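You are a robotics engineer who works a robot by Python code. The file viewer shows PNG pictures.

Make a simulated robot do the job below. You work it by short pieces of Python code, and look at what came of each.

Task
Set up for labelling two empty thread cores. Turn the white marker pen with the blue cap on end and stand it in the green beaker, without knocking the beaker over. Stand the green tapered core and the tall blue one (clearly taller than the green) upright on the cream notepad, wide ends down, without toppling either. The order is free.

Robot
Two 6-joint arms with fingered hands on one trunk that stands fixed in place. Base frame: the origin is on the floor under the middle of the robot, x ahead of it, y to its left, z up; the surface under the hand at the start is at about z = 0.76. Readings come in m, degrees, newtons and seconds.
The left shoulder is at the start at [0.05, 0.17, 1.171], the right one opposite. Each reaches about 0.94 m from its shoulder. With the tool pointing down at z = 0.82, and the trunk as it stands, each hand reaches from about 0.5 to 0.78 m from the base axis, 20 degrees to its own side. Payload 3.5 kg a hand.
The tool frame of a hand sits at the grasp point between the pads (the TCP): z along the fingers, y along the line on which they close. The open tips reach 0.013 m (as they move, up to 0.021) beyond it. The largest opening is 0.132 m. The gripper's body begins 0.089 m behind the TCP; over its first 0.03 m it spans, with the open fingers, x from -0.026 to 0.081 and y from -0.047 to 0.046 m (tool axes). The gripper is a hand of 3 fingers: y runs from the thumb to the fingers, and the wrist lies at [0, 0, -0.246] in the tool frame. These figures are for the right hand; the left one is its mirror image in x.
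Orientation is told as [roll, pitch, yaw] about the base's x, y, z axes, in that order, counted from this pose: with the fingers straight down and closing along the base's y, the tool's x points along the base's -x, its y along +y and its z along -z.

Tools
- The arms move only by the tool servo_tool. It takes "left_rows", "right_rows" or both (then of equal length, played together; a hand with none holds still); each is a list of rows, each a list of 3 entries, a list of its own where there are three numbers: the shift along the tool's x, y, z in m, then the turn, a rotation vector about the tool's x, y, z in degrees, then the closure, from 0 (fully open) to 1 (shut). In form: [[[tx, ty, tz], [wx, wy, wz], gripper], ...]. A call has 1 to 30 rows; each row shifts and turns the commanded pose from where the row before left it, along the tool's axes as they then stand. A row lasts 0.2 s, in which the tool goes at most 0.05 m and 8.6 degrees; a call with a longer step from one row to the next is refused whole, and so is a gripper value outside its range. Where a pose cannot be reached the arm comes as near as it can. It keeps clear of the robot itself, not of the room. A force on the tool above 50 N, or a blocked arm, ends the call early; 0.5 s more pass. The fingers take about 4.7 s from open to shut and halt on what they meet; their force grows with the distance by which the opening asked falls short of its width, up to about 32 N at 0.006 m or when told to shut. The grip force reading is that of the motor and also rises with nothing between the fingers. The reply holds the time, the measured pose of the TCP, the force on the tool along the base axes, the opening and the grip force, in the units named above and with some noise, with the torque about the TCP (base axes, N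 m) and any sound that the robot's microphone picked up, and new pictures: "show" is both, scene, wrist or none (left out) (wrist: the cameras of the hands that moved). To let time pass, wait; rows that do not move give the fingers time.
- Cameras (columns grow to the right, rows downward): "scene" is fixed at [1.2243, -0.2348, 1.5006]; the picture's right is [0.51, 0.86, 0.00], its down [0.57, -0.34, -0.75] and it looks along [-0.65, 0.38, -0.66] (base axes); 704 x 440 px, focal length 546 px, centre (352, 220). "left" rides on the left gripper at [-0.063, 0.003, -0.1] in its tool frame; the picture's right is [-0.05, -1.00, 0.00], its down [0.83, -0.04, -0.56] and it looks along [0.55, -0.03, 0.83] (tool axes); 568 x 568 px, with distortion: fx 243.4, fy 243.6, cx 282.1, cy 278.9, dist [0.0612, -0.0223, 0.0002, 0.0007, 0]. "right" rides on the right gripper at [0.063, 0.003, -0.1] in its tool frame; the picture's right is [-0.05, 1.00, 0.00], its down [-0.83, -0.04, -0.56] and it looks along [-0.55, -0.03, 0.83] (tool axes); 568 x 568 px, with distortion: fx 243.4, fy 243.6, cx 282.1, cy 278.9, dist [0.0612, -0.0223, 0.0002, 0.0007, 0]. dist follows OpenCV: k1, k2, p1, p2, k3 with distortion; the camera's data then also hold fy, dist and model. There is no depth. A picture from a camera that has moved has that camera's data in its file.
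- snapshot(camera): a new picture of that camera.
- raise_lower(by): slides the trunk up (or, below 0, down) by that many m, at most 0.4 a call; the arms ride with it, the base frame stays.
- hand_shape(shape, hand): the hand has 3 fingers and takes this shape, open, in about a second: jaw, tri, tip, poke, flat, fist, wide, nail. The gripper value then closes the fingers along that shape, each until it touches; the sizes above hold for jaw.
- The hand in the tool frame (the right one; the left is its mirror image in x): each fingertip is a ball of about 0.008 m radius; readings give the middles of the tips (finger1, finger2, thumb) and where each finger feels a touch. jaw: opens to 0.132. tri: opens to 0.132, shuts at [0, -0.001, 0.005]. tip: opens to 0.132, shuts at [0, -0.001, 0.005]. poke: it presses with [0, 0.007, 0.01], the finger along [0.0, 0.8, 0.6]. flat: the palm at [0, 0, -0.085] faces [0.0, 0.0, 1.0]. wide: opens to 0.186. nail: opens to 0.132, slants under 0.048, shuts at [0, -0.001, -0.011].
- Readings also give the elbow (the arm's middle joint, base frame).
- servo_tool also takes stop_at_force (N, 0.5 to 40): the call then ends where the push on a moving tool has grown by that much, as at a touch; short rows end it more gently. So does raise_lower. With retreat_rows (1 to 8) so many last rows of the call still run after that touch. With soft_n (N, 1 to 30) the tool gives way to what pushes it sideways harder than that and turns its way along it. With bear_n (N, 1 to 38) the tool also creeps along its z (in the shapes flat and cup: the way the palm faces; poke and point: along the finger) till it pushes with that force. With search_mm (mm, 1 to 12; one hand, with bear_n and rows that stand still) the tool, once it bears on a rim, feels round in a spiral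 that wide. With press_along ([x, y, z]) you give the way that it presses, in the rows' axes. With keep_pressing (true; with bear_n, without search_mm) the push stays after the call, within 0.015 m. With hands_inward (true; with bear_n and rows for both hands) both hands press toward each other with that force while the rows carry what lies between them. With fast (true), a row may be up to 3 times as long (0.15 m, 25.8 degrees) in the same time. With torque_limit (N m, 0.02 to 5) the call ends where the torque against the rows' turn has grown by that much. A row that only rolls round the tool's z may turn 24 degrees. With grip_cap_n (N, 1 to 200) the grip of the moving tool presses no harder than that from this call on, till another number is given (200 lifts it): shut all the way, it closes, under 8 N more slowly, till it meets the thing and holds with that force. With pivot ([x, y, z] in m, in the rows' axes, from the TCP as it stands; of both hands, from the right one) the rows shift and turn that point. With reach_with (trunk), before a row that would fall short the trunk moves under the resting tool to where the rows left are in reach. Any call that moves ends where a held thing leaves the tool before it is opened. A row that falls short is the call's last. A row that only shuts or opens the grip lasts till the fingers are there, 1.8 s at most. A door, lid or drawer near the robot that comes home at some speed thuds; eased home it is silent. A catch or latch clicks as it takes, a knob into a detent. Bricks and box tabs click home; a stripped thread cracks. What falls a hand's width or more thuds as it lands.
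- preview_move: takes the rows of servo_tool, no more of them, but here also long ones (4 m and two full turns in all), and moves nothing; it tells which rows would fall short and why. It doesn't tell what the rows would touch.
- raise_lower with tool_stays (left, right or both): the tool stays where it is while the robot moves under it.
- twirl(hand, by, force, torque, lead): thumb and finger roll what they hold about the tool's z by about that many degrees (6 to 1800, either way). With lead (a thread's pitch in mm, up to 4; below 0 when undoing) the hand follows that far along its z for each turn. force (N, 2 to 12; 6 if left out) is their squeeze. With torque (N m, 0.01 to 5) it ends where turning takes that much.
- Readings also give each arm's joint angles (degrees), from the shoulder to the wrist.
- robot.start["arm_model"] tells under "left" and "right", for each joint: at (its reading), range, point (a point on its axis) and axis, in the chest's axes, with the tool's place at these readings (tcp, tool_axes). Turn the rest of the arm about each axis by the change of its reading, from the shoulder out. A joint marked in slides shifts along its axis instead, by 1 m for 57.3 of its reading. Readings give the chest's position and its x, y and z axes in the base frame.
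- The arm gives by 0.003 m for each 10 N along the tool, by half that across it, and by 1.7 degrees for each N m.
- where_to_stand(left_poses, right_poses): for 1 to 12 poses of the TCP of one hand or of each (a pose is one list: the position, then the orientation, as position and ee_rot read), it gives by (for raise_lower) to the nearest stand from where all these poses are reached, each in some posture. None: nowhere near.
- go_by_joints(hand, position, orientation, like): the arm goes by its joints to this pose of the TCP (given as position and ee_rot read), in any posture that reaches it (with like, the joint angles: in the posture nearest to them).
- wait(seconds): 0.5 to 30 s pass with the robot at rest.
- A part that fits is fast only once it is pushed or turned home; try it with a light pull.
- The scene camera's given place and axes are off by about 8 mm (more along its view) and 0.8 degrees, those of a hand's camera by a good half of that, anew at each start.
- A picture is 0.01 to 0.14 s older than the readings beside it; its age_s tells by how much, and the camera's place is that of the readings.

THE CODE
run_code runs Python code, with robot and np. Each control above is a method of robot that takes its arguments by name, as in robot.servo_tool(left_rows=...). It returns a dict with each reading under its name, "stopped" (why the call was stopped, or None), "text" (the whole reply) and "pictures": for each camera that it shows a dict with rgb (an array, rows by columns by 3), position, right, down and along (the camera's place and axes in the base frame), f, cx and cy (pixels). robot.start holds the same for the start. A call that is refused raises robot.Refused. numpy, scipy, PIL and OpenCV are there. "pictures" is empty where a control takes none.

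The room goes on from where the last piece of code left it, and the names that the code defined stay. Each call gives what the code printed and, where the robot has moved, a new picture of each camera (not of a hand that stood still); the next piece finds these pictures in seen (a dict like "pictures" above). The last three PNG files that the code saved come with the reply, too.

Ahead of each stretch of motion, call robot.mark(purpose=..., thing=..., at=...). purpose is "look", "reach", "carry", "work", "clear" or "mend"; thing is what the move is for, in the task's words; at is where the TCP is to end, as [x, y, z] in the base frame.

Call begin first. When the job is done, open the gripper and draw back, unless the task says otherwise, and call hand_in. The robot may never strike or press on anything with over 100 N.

Request:
begin()

```text
The code runs in /workdir/runs/start0.
time: 0.0
left_position: [0.5068, 0.35, 1.0952]
left_ee_rot: [0.0, 0.0, 0.1]
left_ft_force: [0.1, 0.5, -0.5]
left_moment: [0.01, 0.02, -0.02]
left_grip_width: 0.1319
left_finger_force: 0.0
left_shape: jaw
left_fingertips: [[-0.0118, 0.0738, 0.0049], [0.0119, 0.0736, 0.0045], [-0.0002, -0.075, 0.0045]]
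left_joint angles: [21.4, 109.3, 0.0, 5.7, 0.0, -109.3, 68.6]
left_elbow: [0.4183, 0.3117, 1.3105]
right_position: [0.5312, -0.1711, 1.0503]
right_ee_rot: [0.0, 0.0, -0.1]
right_ft_force: [0.4, -1.7, -0.3]
right_moment: [0.01, 0.05, -0.02]
right_grip_width: 0.1319
right_finger_force: 0.1
right_shape: jaw
right_fingertips: [[0.0118, 0.0741, 0.0051], [-0.0117, 0.0739, 0.0051], [0.0001, -0.0751, 0.0036]]
right_joint angles: [0.1, 104.7, 0.0, 4.4, 0.0, -104.7, -90.1]
right_elbow: [0.434, -0.171, 1.2751]
trunk travel left (down, up): [-0.656, 0.054]
chest position: [-0.0009, 0.0002, 1.171]
chest axes: [[1.0, 0.0, -0.0001], [0.0, 1.0, -0.0002], [0.0001, 0.0002, 1.0]]
at 0 s; pictures: scene, right, left
```

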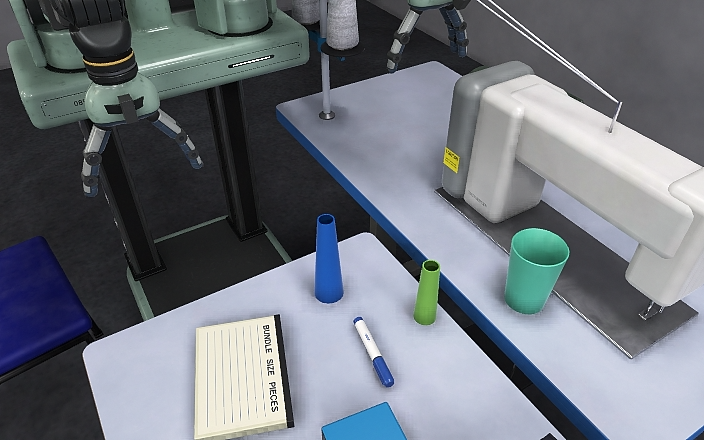

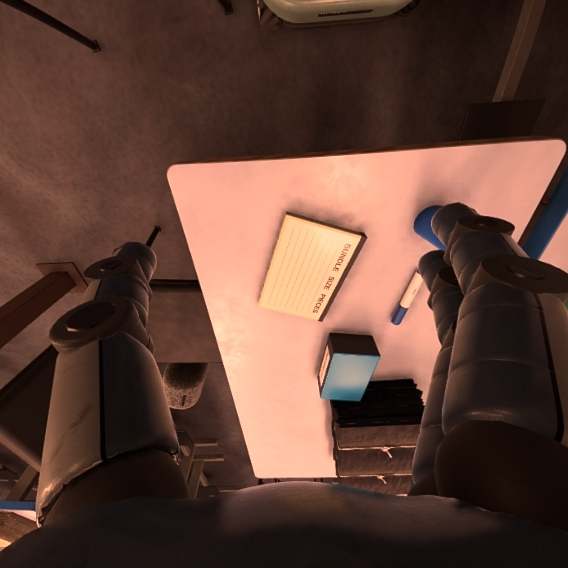

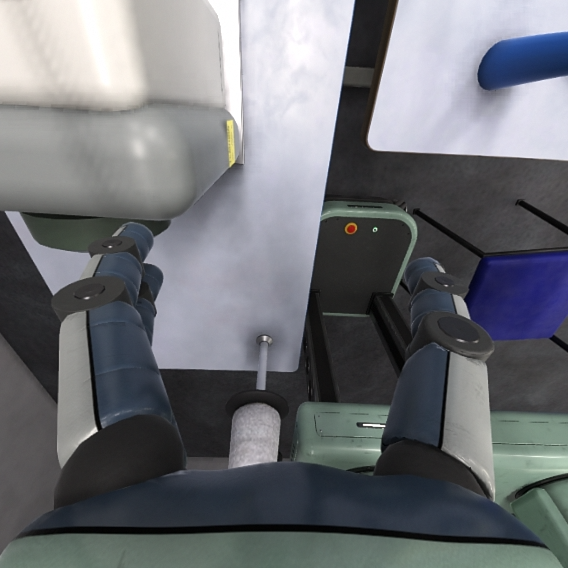

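```python
import json, cv2
from PIL import Image
s=robot.start
print(s.keys())
print(s['arm_model'])
for k,v in s['pictures'].items():
    print(k,{a:b for a,b in v.items() if a!='rgb'})
    Image.fromarray(v['rgb']).save(f'/workdir/{k}0.png')
im=s['pictures']['scene']['rgb']
Image.fromarray(im).resize((1408*1,880),Image.LANCZOS).save('a.png')
Image.fromarray(im[190:440,280:600]).resize((1280,1000),Image.LANCZOS).save('b.png')
Image.fromarray(s['pictures']['right']['rgb'][120:500,160:568]).resize((1224,1140),Image.LANCZOS).save('c.png')
print([m for m in dir(robot) if not m.startswith('_')])
```

```text
dict_keys(['stopped', 'text', 'time', 'left_position', 'left_ee_rot', 'left_ft_force', 'left_moment', 'left_grip_width', 'left_finger_force', 'left_shape', 'left_fingertips', 'left_joint angles', 'left_elbow', 'right_position', 'right_ee_rot', 'right_ft_force', 'right_moment', 'right_grip_width', 'right_finger_force', 'right_shape', 'right_fingertips', 'right_joint angles', 'right_elbow', 'trunk travel left (down, up)', 'chest position', 'chest axes', 'pictures', 'arm_model'])
{'left': {'at': [21.37, 109.28, 0.01, 5.68, 0.01, -109.26, 68.63], 'range': [[-107.0, 107.0], [38.0, 138.0], [0.0, 0.0], [0.0, 16.0], [-164.0, 164.0], [-115.0, 115.0], [-172.0, 172.0]], 'point': [[0.0499, 0.1698, -0.1293], [0.0499, 0.1698, 0.0007], [0.3136, 0.2729, 0.0998], [0.4183, 0.3139, 0.1392], [0.4183, 0.3139, 0.1392], [0.5062, 0.3483, 0.1722], [0.5062, 0.3483, 0.1072]], 'axis': [[-0.0001, -0.0002, 1.0], [0.3644, -0.9312, -0.0002], [0.0, 0.0, 0.0], [0.879, 0.3439, 0.3303], [-0.879, -0.3439, -0.3303], [0.3644, -0.9312, 0.0], [-0.0004, -0.0001, 1.0]], 'slides': [False, False, False, True, False, False, False], 'tcp': [0.5063, 0.3483, -0.0742], 'tool_axes': [[-1.0, 0.0, -0.0004], [0.0, 1.0, 0.0001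], [0.0004, 0.0001, -1.0]]}, 'right': {'at': [0.15, 104.73, 0.0, 4.44, 0.0, -104.73, -90.14], 'range': [[-107.0, 107.0], [38.0, 138.0], [0.0, 0.0], [0.0, 16.0], [-164.0, 164.0], [-115.0, 115.0], [-172.0, 172.0]], 'point': [[0.0499, -0.1702, -0.1293], [0.0499, -0.1702, 0.0007], [0.3401, -0.171, 0.077], [0.4343, -0.1712, 0.1018], [0.4343, -0.1712, 0.1018], [0.531, -0.1715, 0.1272], [0.531, -0.1715, 0.0622]], 'axis': [[0.0001, 0.0002, -1.0], [-0.0026, -1.0, -0.0002], [0.0, 0.0, 0.0], [0.9671, -0.0025, 0.2543], [0.9671, -0.0025, 0.2543], [-0.0026, -1.0, -0.0002], [0.0, 0.0002, -1.0]], 'slides': [False, False, False, True, False, False, False], 'tcp': [0.531, -0.1715, -0.1192], 'tool_axes': [[-1.0, 0.0, 0.0], [0.0, 1.0, 0.0002], [0.0, 0.0002, -1.0]]}}
scene {'position': array([ 1.2243, -0.2348,  1.5006]), 'right': array([0.5112, 0.8595, 0.    ]), 'down': array([ 0.5669, -0.3372, -0.7517]), 'along': array([-0.646 ,  0.3842, -0.6596]), 'f': 545.6, 'cx': 352.0, 'cy': 220.0, 'age_s': 0.08}
right {'position': array([ 0.4686, -0.167 ,  1.1524]), 'right': array([5.230e-02, 9.986e-01, 4.000e-04]), 'down': array([ 0.8301, -0.0437,  0.556 ]), 'along': array([ 0.5553, -0.0288, -0.8312]), 'f': 243.4, 'cx': 282.1, 'cy': 278.9, 'fy': 243.6, 'dist': array([ 0.0612, -0.0223,  0.0002,  0.0007,  0.    ]), 'model': 'radial', 'age_s': 0.034}
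left {'position': array([0.5683, 0.3514, 1.1971]), 'right': array([ 0.0539, -0.9985,  0.0011]), 'down': array([-0.83  , -0.0442,  0.5561]), 'along': array([-0.5552, -0.0309, -0.8311]), 'f': 243.4, 'cx': 282.1, 'cy': 278.9, 'fy': 243.6, 'dist': array([ 0.0612, -0.0223,  0.0002,  0.0007,  0.    ]), 'model': 'radial', 'age_s': 0.042}
['Refused', 'start']
at 0 s; pictures: a.png, b.png, c.png
```

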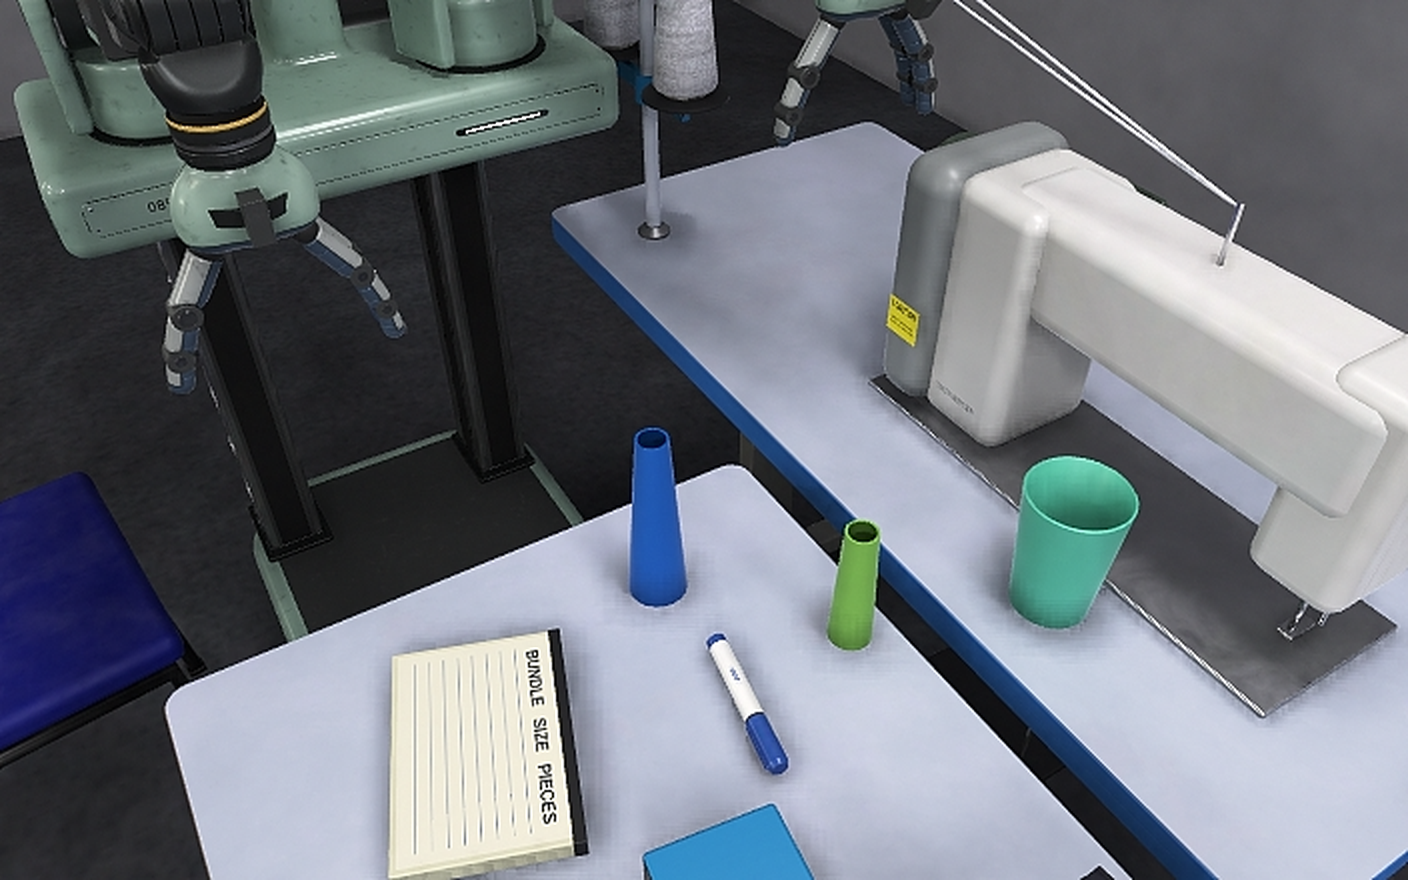

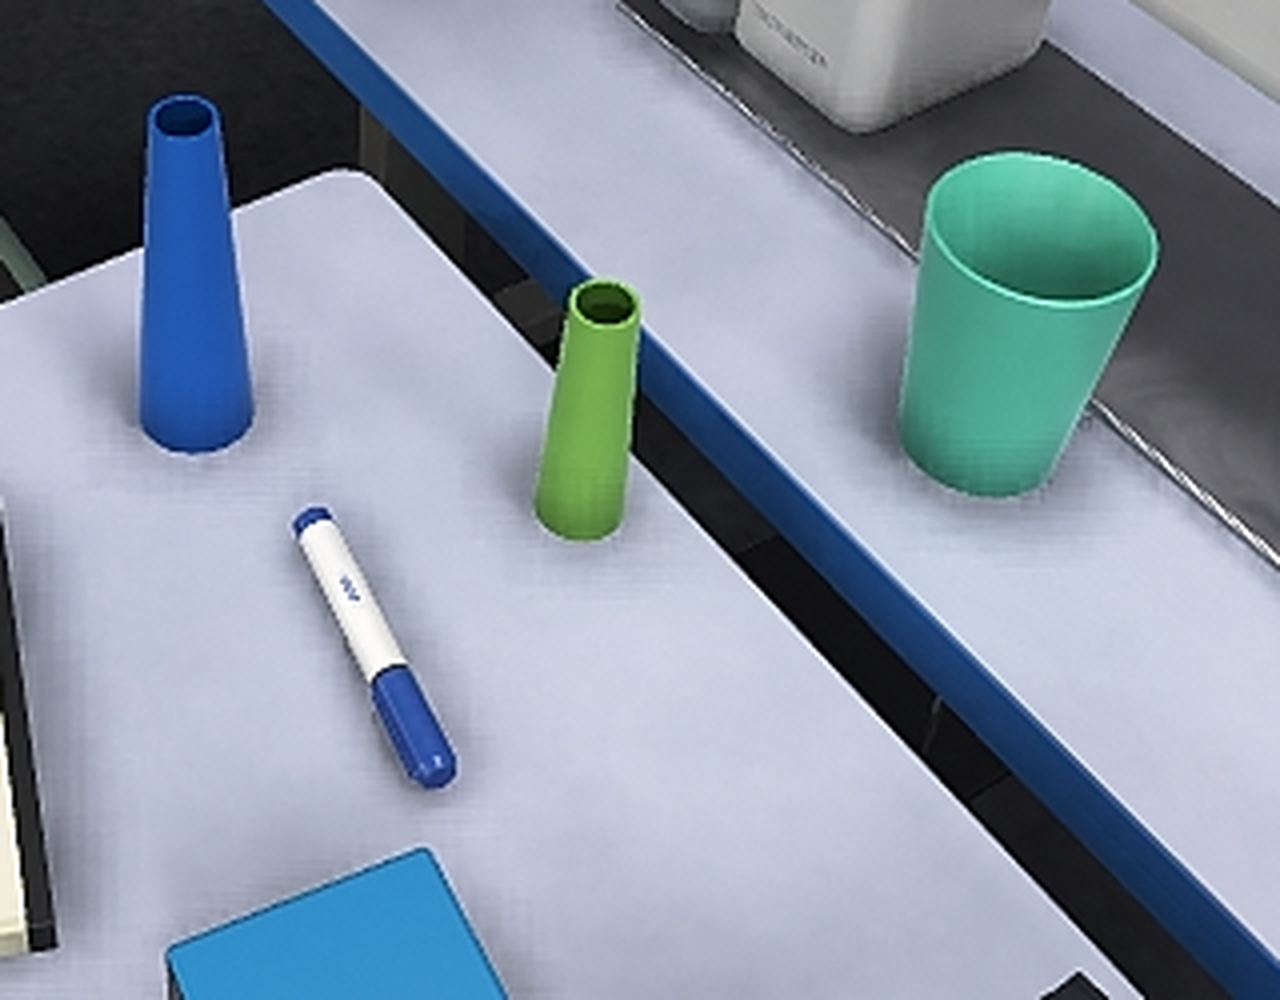

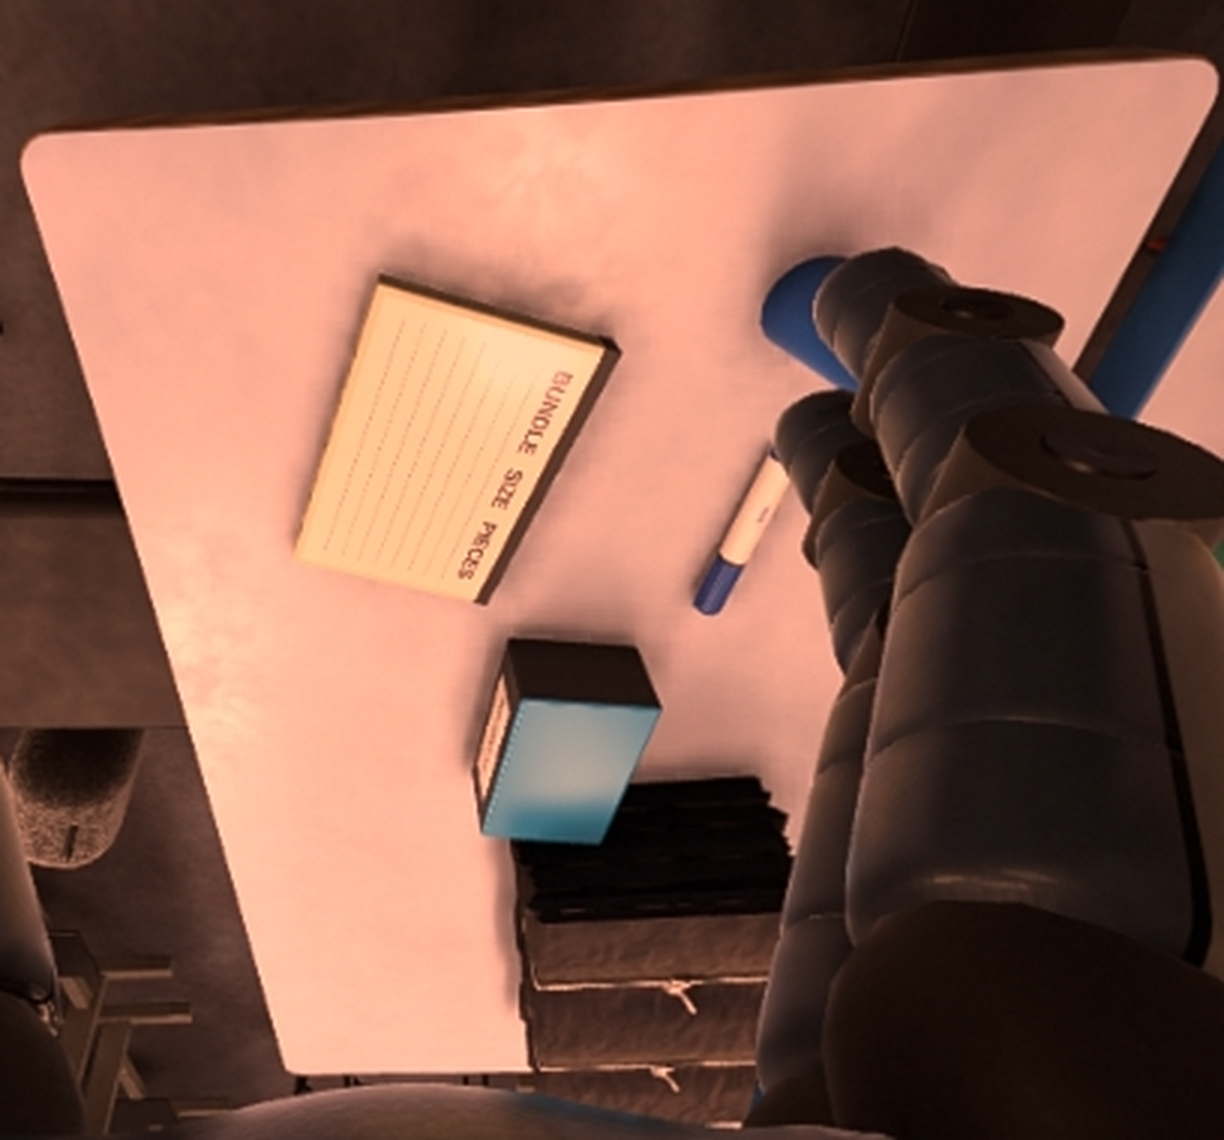

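```python
from scipy.spatial.transform import Rotation as Rot
from scipy.optimize import least_squares
np.set_printoptions(precision=4,suppress=True,linewidth=160)
def ray(c,u,v):
    if 'dist' in c:
        K=np.array([[c['f'],0,c['cx']],[0,c['fy'],c['cy']],[0,0,1]])
        x,y=cv2.undistortPoints(np.array([[[u,v]]],float),K,np.array(c['dist']))[0,0]
    else:
        x=(u-c['cx'])/c['f'];y=(v-c['cy'])/c['f']
    d=x*np.array(c['right'])+y*np.array(c['down'])+np.array(c['along'])
    return np.array(c['position']),d/np.linalg.norm(d)
def onz(c,u,v,z):
    p,d=ray(c,u,v);return p+d*(z-p[2])/d[2]
def proj(c,P):
    P=np.atleast_2d(P)-c['position']
    X=np.stack([P@c['right'],P@c['down'],P@c['along']],1)
    x=X[:,0]/X[:,2];y=X[:,1]/X[:,2]
    if 'dist' in c:
        k1,k2,p1,p2,k3=c['dist'];r2=x*x+y*y;g=1+k1*r2+k2*r2**2+k3*r2**3
        x,y=x*g+2*p1*x*y+p2*(r2+2*x*x),y*g+p1*(r2+2*y*y)+2*p2*x*y
    return np.stack([c['cx']+c['f']*x,c['cy']+c.get('fy',c['f'])*y],1)
def tri(*obs):
    A=np.zeros((3,3));b=np.zeros(3)
    for c,u,v in obs:
        p,d=ray(c,u,v);M=np.eye(3)-np.outer(d,d);A+=M;b+=M@p
    P=np.linalg.solve(A,b)
    return P,[ (proj(c,P)[0]-[u,v]).round(1) for c,u,v in obs]
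S0,R0,L0=[s['pictures'][k] for k in('scene','right','left')]
def rc(u,v): return (R0,160+(u+.5)/3-.5,120+(v+.5)/3-.5)
def sa(u,v): return (S0,(u+.5)/2-.5,(v+.5)/2-.5)
def sb(u,v): return (S0,280+(u+.5)/4-.5,190+(v+.5)/4-.5)
print('pad',tri(rc(379,283),sa(392,657)),tri(rc(620,350),sa(560,629)),tri(rc(487,604),sa(588,843)),tri(rc(295,558),sa(388,877)),sep='\n')
print('pen cap end',tri(rc(706,607),sb(437,772)))
print('pen cap join',tri(rc(731,561),sb(388,673)))
print('box',tri(rc(661,707),sb(428,849)),tri(rc(515,700),sb(168,949)))
print('table corner',tri(rc(25,140),sa(168,698)),tri(rc(1212,65),sa(742,467),(L0,369,149)))
for n,p in dict(blue=sb(196,412),green=sb(580,506),beaker=sb(982,437),pen0=sb(311,517),pen1=sb(437,775)).items():
    print(n,onz(*p,0.76))
Image.fromarray(L0['rgb'][0:250,300:568]).resize((1072,1000),Image.LANCZOS).save('a.png')
```

```text
pad
(array([ 0.6028, -0.1686,  0.7612]), [array([-0.7, -0. ]), array([ 0.6, -0.2])])
(array([ 0.6486, -0.0345,  0.7633]), [array([-1.4, -0. ]), array([ 1. , -0.7])])
(array([ 0.8391, -0.1018,  0.7666]), [array([-0.6, -0. ]), array([ 0.8, -0.4])])
(array([ 0.7903, -0.2341,  0.766 ]), [array([-0.3,  0. ]), array([ 0.5, -0.1])])
pen cap end (array([0.8534, 0.0538, 0.7615]), [array([-1.4, -0.2]), array([ 1.2, -1.2])])
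pen cap join (array([0.808 , 0.0603, 0.7648]), [array([-1.4, -0.2]), array([ 1.1, -1.1])])
box (array([0.9013, 0.0149, 0.8093]), [array([-0.9, -0.2]), array([ 0.9, -0.8])]) (array([ 0.889 , -0.0841,  0.811 ]), [array([0.7, 0.1]), array([-0.9,  0.7])])
table corner (array([ 0.5283, -0.3438,  0.7388]), [array([1.3, 0.2]), array([-1.2,  0. ])]) (array([0.5307, 0.2161, 0.7502]), [array([-7.6,  3.5]), array([-2.6, -4.1]), array([-3.7, -2.6])])
blue [0.6467 0.0601 0.76  ]
green [0.7773 0.1759 0.76  ]
beaker [0.8369 0.3515 0.76  ]
pen0 [0.7234 0.0738 0.76  ]
pen1 [0.8545 0.0509 0.76  ]
at 0 s; pictures: a.png
```

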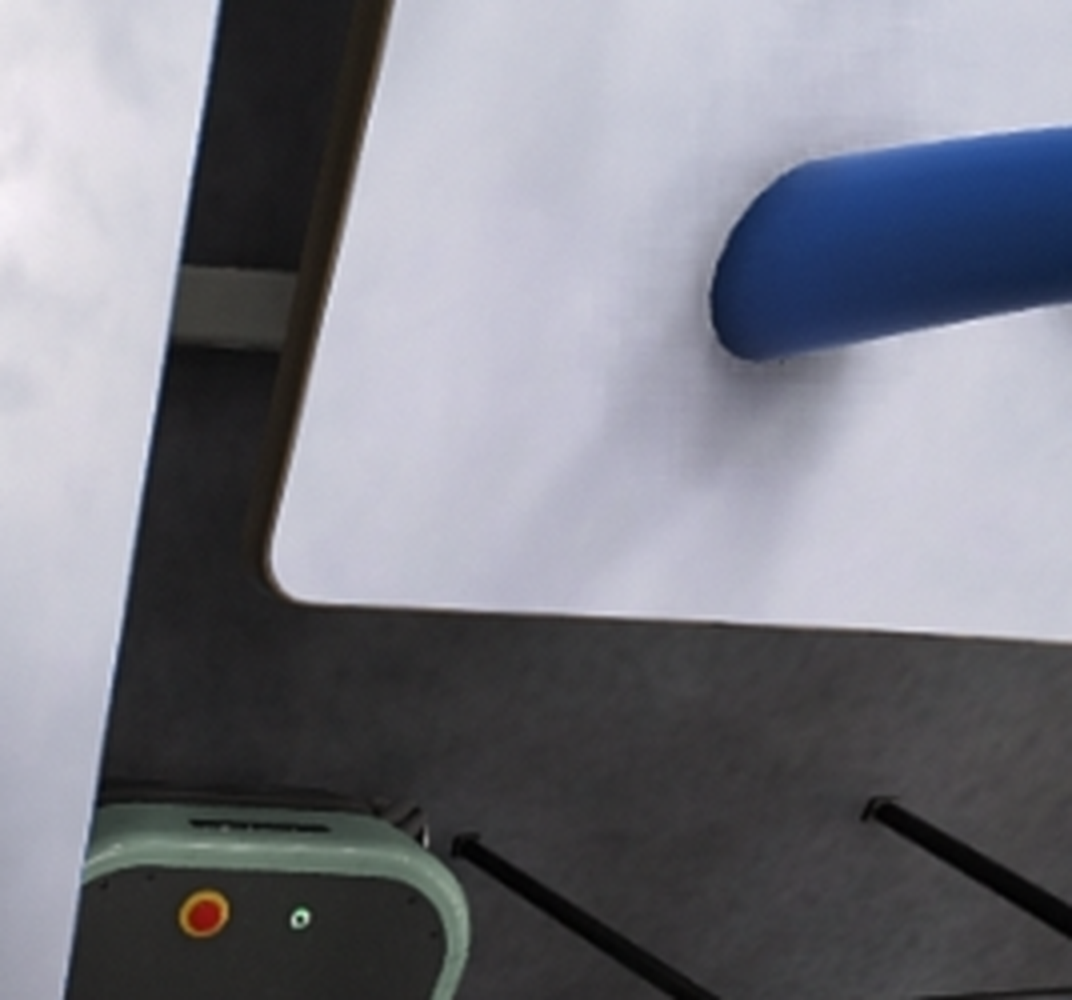

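```python
def avg(cam,n=6):
    ps=[robot.snapshot(camera=cam)['pictures'][cam] for i in range(n)]
    c=dict(ps[-1]);c['rgb']=np.mean([p['rgb'].astype(float) for p in ps],0).round().astype(np.uint8)
    for k in('position','right','down','along'): c[k]=np.mean([p[k] for p in ps],0)
    return c
S0=avg('scene');R0=avg('right');L0=avg('left')
def crop(c,x0,y0,x1,y1,k,name,pts=None,gamma=1):
    im=c['rgb'][y0:y1,x0:x1]
    im=(255*(im/255.)**gamma).astype(np.uint8)
    im=cv2.resize(im,None,fx=k,fy=k,interpolation=cv2.INTER_CUBIC)
    if pts is not None:
        for u,v in proj(c,pts):
            if abs(u)<3000 and abs(v)<3000: cv2.circle(im,(int(round((u-x0+.5)*k-.5)),int(round((v-y0+.5)*k-.5))),1,(255,0,0),-1)
    Image.fromarray(im).save(name)
    return lambda u,v:(c,x0+(u+.5)/k-.5,y0+(v+.5)/k-.5)
def circ(x,y,z,r,n=40):
    a=np.linspace(0,2*np.pi,n,endpoint=False);return np.stack([x+r*np.cos(a),y+r*np.sin(a),z+0*a],1)
def conepts(p,z0,n=40): return np.vstack([circ(p[0],p[1],z0,p[2],n),circ(p[0],p[1],z0+p[4],p[3],n)])
def hull_d(c,P,pts):
    h=cv2.convexHull(proj(c,P).astype(np.float32))[:,0,:].astype(float)
    uv=proj(c,P);idx=cv2.convexHull(uv.astype(np.float32),returnPoints=False)[:,0];h=uv[idx]
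    e=np.roll(h,-1,0)-h;n=np.stack([e[:,1],-e[:,0]],1);n/=np.linalg.norm(n,axis=1)[:,None]+1e-12
    if ((h.mean(0)-h[0])@n[0])>0:n=-n
    return (pts@n.T-(h*n).sum(1)).max(1)
def contour(c,seed,hlo,hhi,smin,k=4):
    im=cv2.resize(c['rgb'],None,fx=k,fy=k,interpolation=cv2.INTER_LINEAR)
    h=cv2.cvtColor(im,cv2.COLOR_RGB2HSV)
    m=((h[...,0]>=hlo)&(h[...,0]<=hhi)&(h[...,1]>=smin)).astype(np.uint8)
    n,l=cv2.connectedComponents(m);m=(l==l[int(seed[1]*k),int(seed[0]*k)]).astype(np.uint8)
    cs,_=cv2.findContours(m,cv2.RETR_EXTERNAL,cv2.CHAIN_APPROX_NONE)
    return (max(cs,key=len)[::3,0,:]+.5)/k-.5
cb=contour(S0,(328,270),100,120,120);cg=contour(S0,(427,300),35,65,85);ck=contour(S0,(530,290),68,92,75)
fits={}
for n,ct,p0 in(('blue',cb,[.645,.06,.025,.014,.15]),('green',cg,[.777,.176,.018,.012,.1]),('beaker',ck,[.837,.35,.03,.042,.11])):
    for z0 in(0.76,0.753):
        r=least_squares(lambda p:hull_d(S0,conepts(p,z0,90),ct),p0,loss='soft_l1',f_scale=.5,x_scale=.01)
        print(n,z0,r.x,np.std(r.fun))
    fits[n]=r.x
crop(S0,280,190,600,440,4,'b.png',np.vstack([conepts(p,.753) for p in fits.values()]))
print('stand base',tri((S0,327,115),(L0,265,339)))
print('label',tri(sa(902,320),(L0,231,142)))
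print('plate corner',tri(sa(870,381),(L0,243,164)))
print('cone plate',tri(sa(686,97),(L0,257,406)))
for p in [sa(1262,714),sa(1396,626),sa(990,445),sa(553,212),sa(872,122),sa(1250,880)]: print(onz(*p,.755))
crop(L0,0,0,568,568,2,'a.png')
```

```text
blue 0.76 [0.6472 0.0591 0.0228 0.     0.8143] 3.6409790132099102
blue 0.753 [0.6401 0.0629 0.0247 0.0168 0.1752] 2.932494312672756
green 0.76 [ 0.7762  0.1757  0.018  -0.0017  0.3462] 1.5891736625331445
green 0.753 [0.7723 0.1793 0.0178 0.0131 0.1238] 0.7733335617947059
beaker 0.76 [0.8359 0.3485 0.0325 0.0454 0.1312] 0.3092965647192406
beaker 0.753 [0.8323 0.354  0.0328 0.0458 0.1324] 0.3092965662540592
stand base (array([0.0701, 0.3708, 0.7401]), [array([-0.6, -0.8]), array([-0.3, -1. ])])
label (array([0.5356, 0.4109, 0.8558]), [array([0.2, 0. ]), array([0.3, 0.3])])
plate corner (array([0.4956, 0.4126, 0.7488]), [array([-0.2,  0. ]), array([-0.2, -0.2])])
cone plate (array([0.1591, 0.3718, 0.9653]), [array([-0.7, -2.1]), array([ 0. , -3.4])])
[1.0109 0.4148 0.755 ]
[1.0106 0.5905 0.755 ]
[0.6506 0.4489 0.755 ]
[-0.0164  0.2633  0.755 ]
[-0.0173  0.8061  0.755 ]
[1.0987 0.2905 0.755 ]
at 0 s; pictures: b.png, a.png
```

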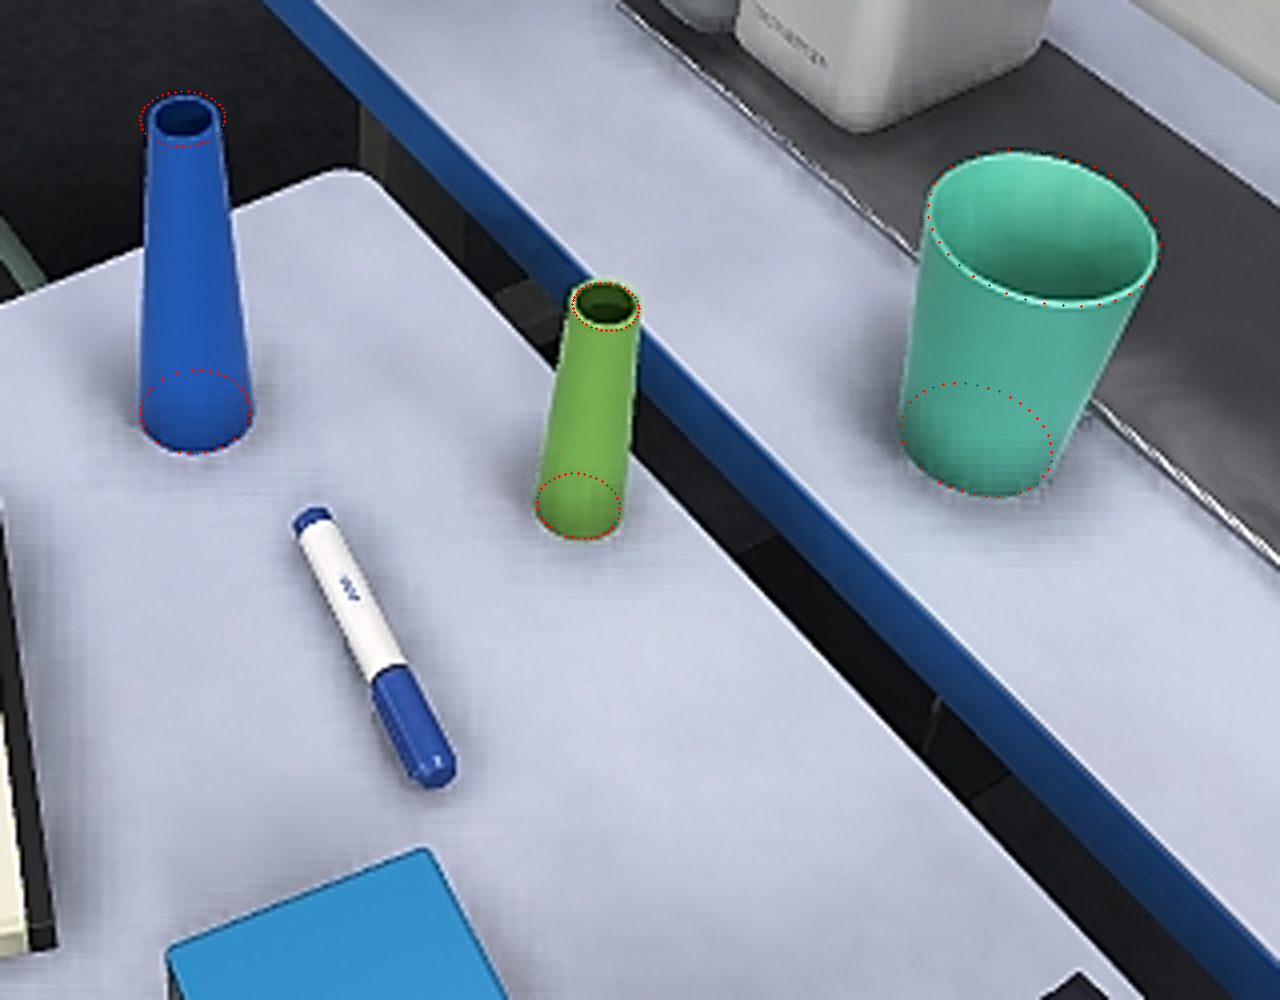

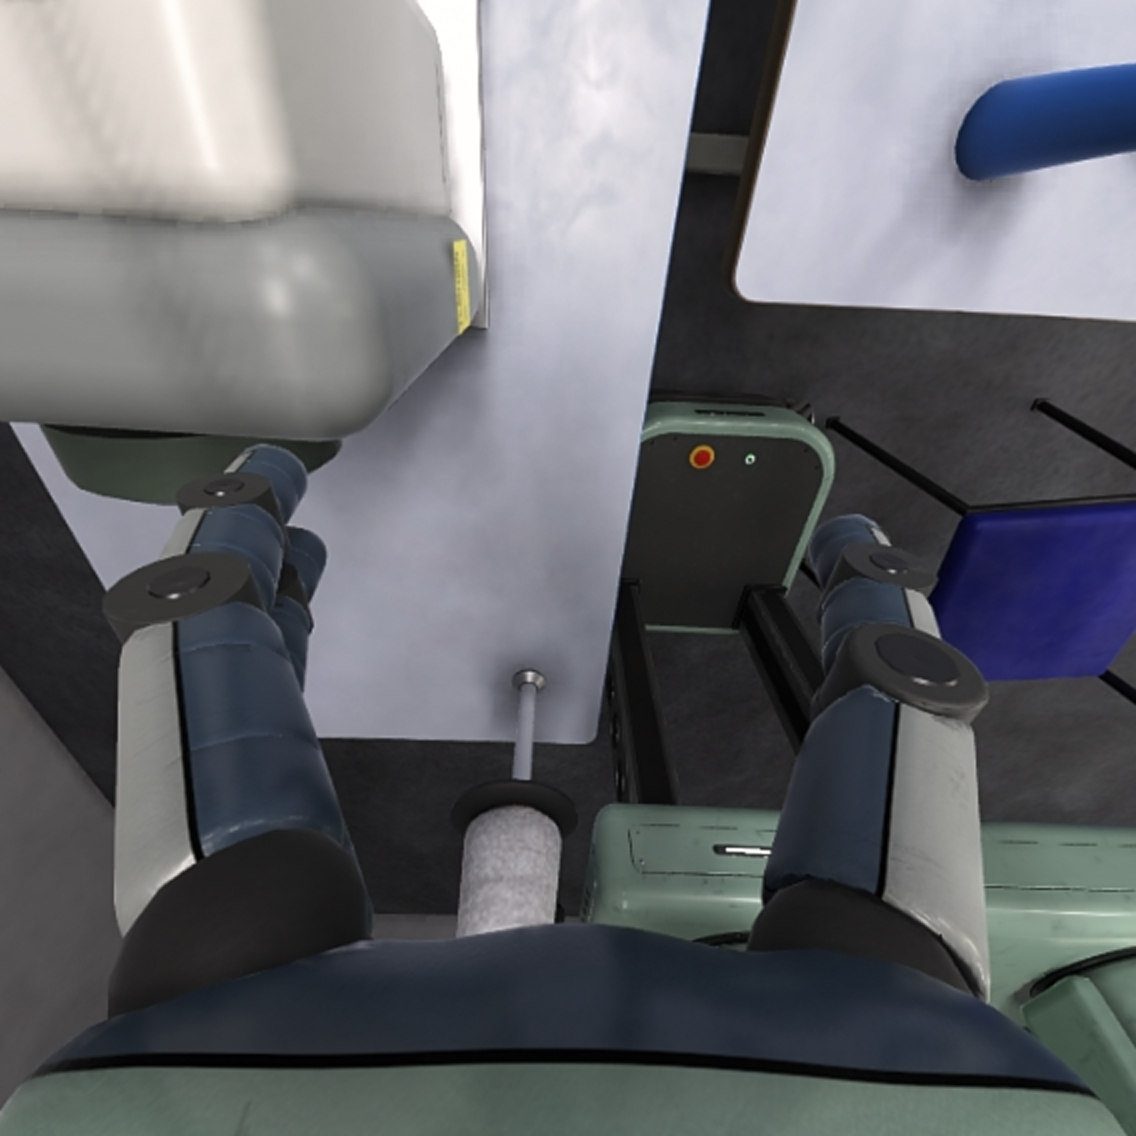

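```python
from scipy.spatial.transform import Slerp
from scipy.ndimage import gaussian_filter1d
RD=np.diag([-1.,1,-1])
st=dict(robot.start)
def Rm(rpy): return Rot.from_euler('xyz',rpy,degrees=True).as_matrix()@RD
def rpy(R): return Rot.from_matrix(R@RD).as_euler('xyz',degrees=True)
def pose(h): return np.array(st[h+'_position'],float),Rm(st[h+'_ee_rot'])
G={'left':0.,'right':0.}
def gw(w): return float(np.clip(1-w/0.132,0,1))
def path(h,wps,v=0.035,w=7.5,blend=0.06,start=None,nmin=3):
    """wps: list of (p,R); a rounded, eased path, sampled a row apart"""
    p0,R0_=start or pose(h)
    P=[p0]+[np.array(p,float) for p,_ in wps];Rs=[R0_]
    for _,R in wps: Rs.append(Rs[-1] if R is None else R)
    T=[0]
    for i in range(1,len(P)):
        T.append(T[-1]+max(np.linalg.norm(P[i]-P[i-1])/v,np.degrees(Rot.from_matrix(Rs[i-1].T@Rs[i]).magnitude())/w,1e-3))
    T=np.array(T);N=600;t=np.linspace(0,T[-1],N)
    X=np.stack([np.interp(t,T,np.array(P)[:,k]) for k in range(3)],1)
    Q=Slerp(T,Rot.from_matrix(Rs))(np.clip(t,0,T[-1])).as_quat()
    for i in range(1,N):
        if Q[i]@Q[i-1]<0:Q[i]*=-1
    Y=np.hstack([X,Q])
    if len(P)>2 and blend>0:
        E=np.vstack([2*Y[0]-Y[:0:-1],Y,2*Y[-1]-Y[-2::-1]]);Y=gaussian_filter1d(E,blend*N,axis=0)[N-1:2*N-1]
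    n=max(nmin,int(np.ceil(T[-1]+2)))
    sp=np.minimum(1,np.minimum(np.arange(1,n+1),np.arange(n,0,-1))/3);u=np.cumsum(sp)/sp.sum()
    Z=np.stack([np.interp(u,np.linspace(0,1,N),Y[:,k]) for k in range(7)],1)
    return [(p0,R0_)]+[(z[:3],Rot.from_quat(z[3:]).as_matrix()) for z in Z]
def rows(h,ps,g=None):
    g=G[h] if g is None else g
    return [[(Ra.T@(pb-pa)).tolist(),Rot.from_matrix(Ra.T@Rb).as_rotvec(degrees=True).tolist(),g] for (pa,Ra),(pb,Rb) in zip(ps,ps[1:])]
def rep(r,hs):
    st.update(r)
    print('t',r['time'],'stopped',r['stopped'])
    for l in r['text'].split('\n'):
        if any(l.startswith(h) for h in hs) or not l.startswith(('left','right','time','chest axes','trunk')): print('  ',l)
def run(h,rw,**k):
    for i in range(0,len(rw),30):
        r=robot.servo_tool(**{h+'_rows':rw[i:i+30]},**k);st.update(r);G[h]=rw[min(i+29,len(rw)-1)][2]
        if r['stopped']:break
    rep(r,[h]);return r
rw=rows('right',path('right',[([0.641,0.061,0.975],Rm([0,0,0]))],v=0.03),gw(0.075))
print(len(rw),robot.preview_move(right_rows=rw)['text'])
robot.mark(purpose='reach',thing='tall blue core',at=[0.641,0.061,0.895])
r=run('right',rw)
```

```text
11 every row is in reach
right fingertips at the last pose, as now bent (base frame): [[0.629, 0.135, 0.971], [0.653, 0.135, 0.971], [0.641, -0.014, 0.972]]
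t 3.4 stopped None
   right_position: [0.6424, 0.0609, 0.9762]
   right_ee_rot: [0.0, 0.0, -0.1]
   right_ft_force: [-0.6, -1.1, -0.2]
   right_moment: [0.03, 0.0, -0.02]
   right_grip_width: 0.0744
   right_finger_force: 0.1
   right_shape: jaw
   right_fingertips: [[0.0121, 0.044, 0.0046], [-0.0113, 0.0447, 0.0049], [-0.0005, -0.046, 0.0039]]
   right_joint angles: [-21.3, 94.6, 0.0, 12.5, 0.0, -94.6, -68.7]
   right_elbow: [0.5514, 0.0255, 1.2145]
   right joints allow a turn about the tool's z of: [240.0, -100.0]
   chest position: [-0.0008, 0.0005, 1.171]
at 3 s; pictures: scene, right
```

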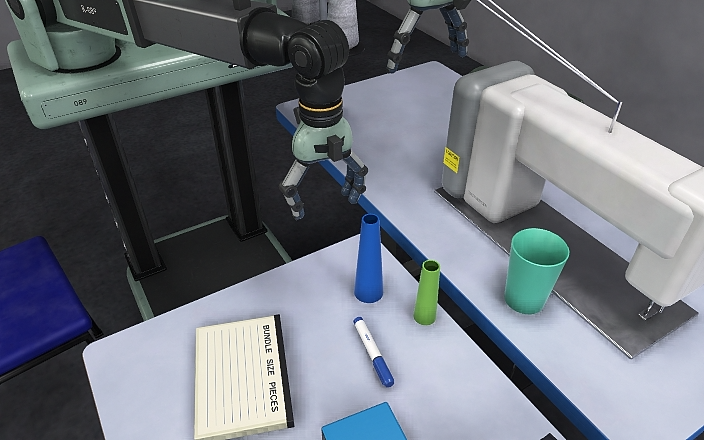

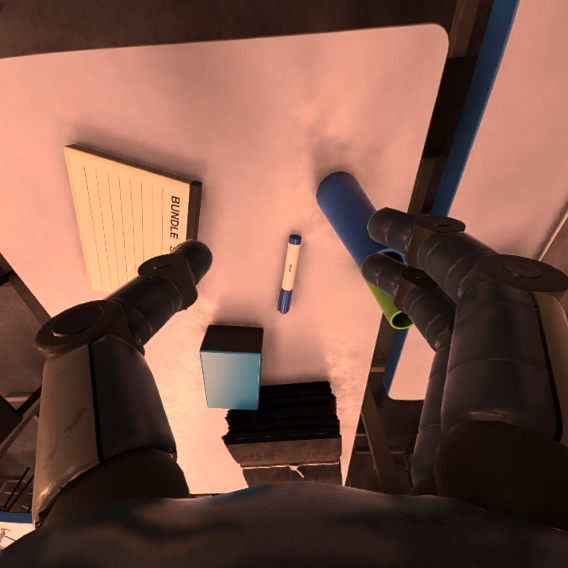

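```python
S1=avg('scene');R1=avg('right');L1=avg('left')
fs=crop(S1,260,130,460,400,5,'a.png')
fr=crop(R1,150,140,450,360,4,'b.png',gamma=.7)
fl=crop(L1,340,0,568,180,4,'c.png')
d=np.abs(S1['rgb'].astype(int)-S0['rgb']).max(2)>40
n,l,stt,_=cv2.connectedComponentsWithStats(d.astype(np.uint8));print(stt[stt[:,4]>15])
```

```text
[[     0      0    704    440 285292]
 [     5      0     55     71   1185]
 [    39      0      6     11     20]
 [    51      0    317    204  15363]
 [    81      5     15      9     52]
 [    43     12      7     11     25]
 [   318     20     32     30    557]
 [    47     33      6      9     20]
 [    51     43      9     22     56]
 [   112     45      4     10     21]
 [    30     74     46     37    849]
 [    81    124     30     55    585]
 [   186    135      9     15     61]
 [   196    155      7     10     32]
 [   282    160     25     27    334]
 [    83    182      7     11     45]
 [   294    193      6      9     17]
 [   284    195     11     11     62]
 [   291    208     13     12     74]
 [   309    214     35     90   2079]
 [   350    214     38     91   2135]
 [   247    266     36     22    384]]
at 3 s; pictures: a.png, b.png, c.png
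```

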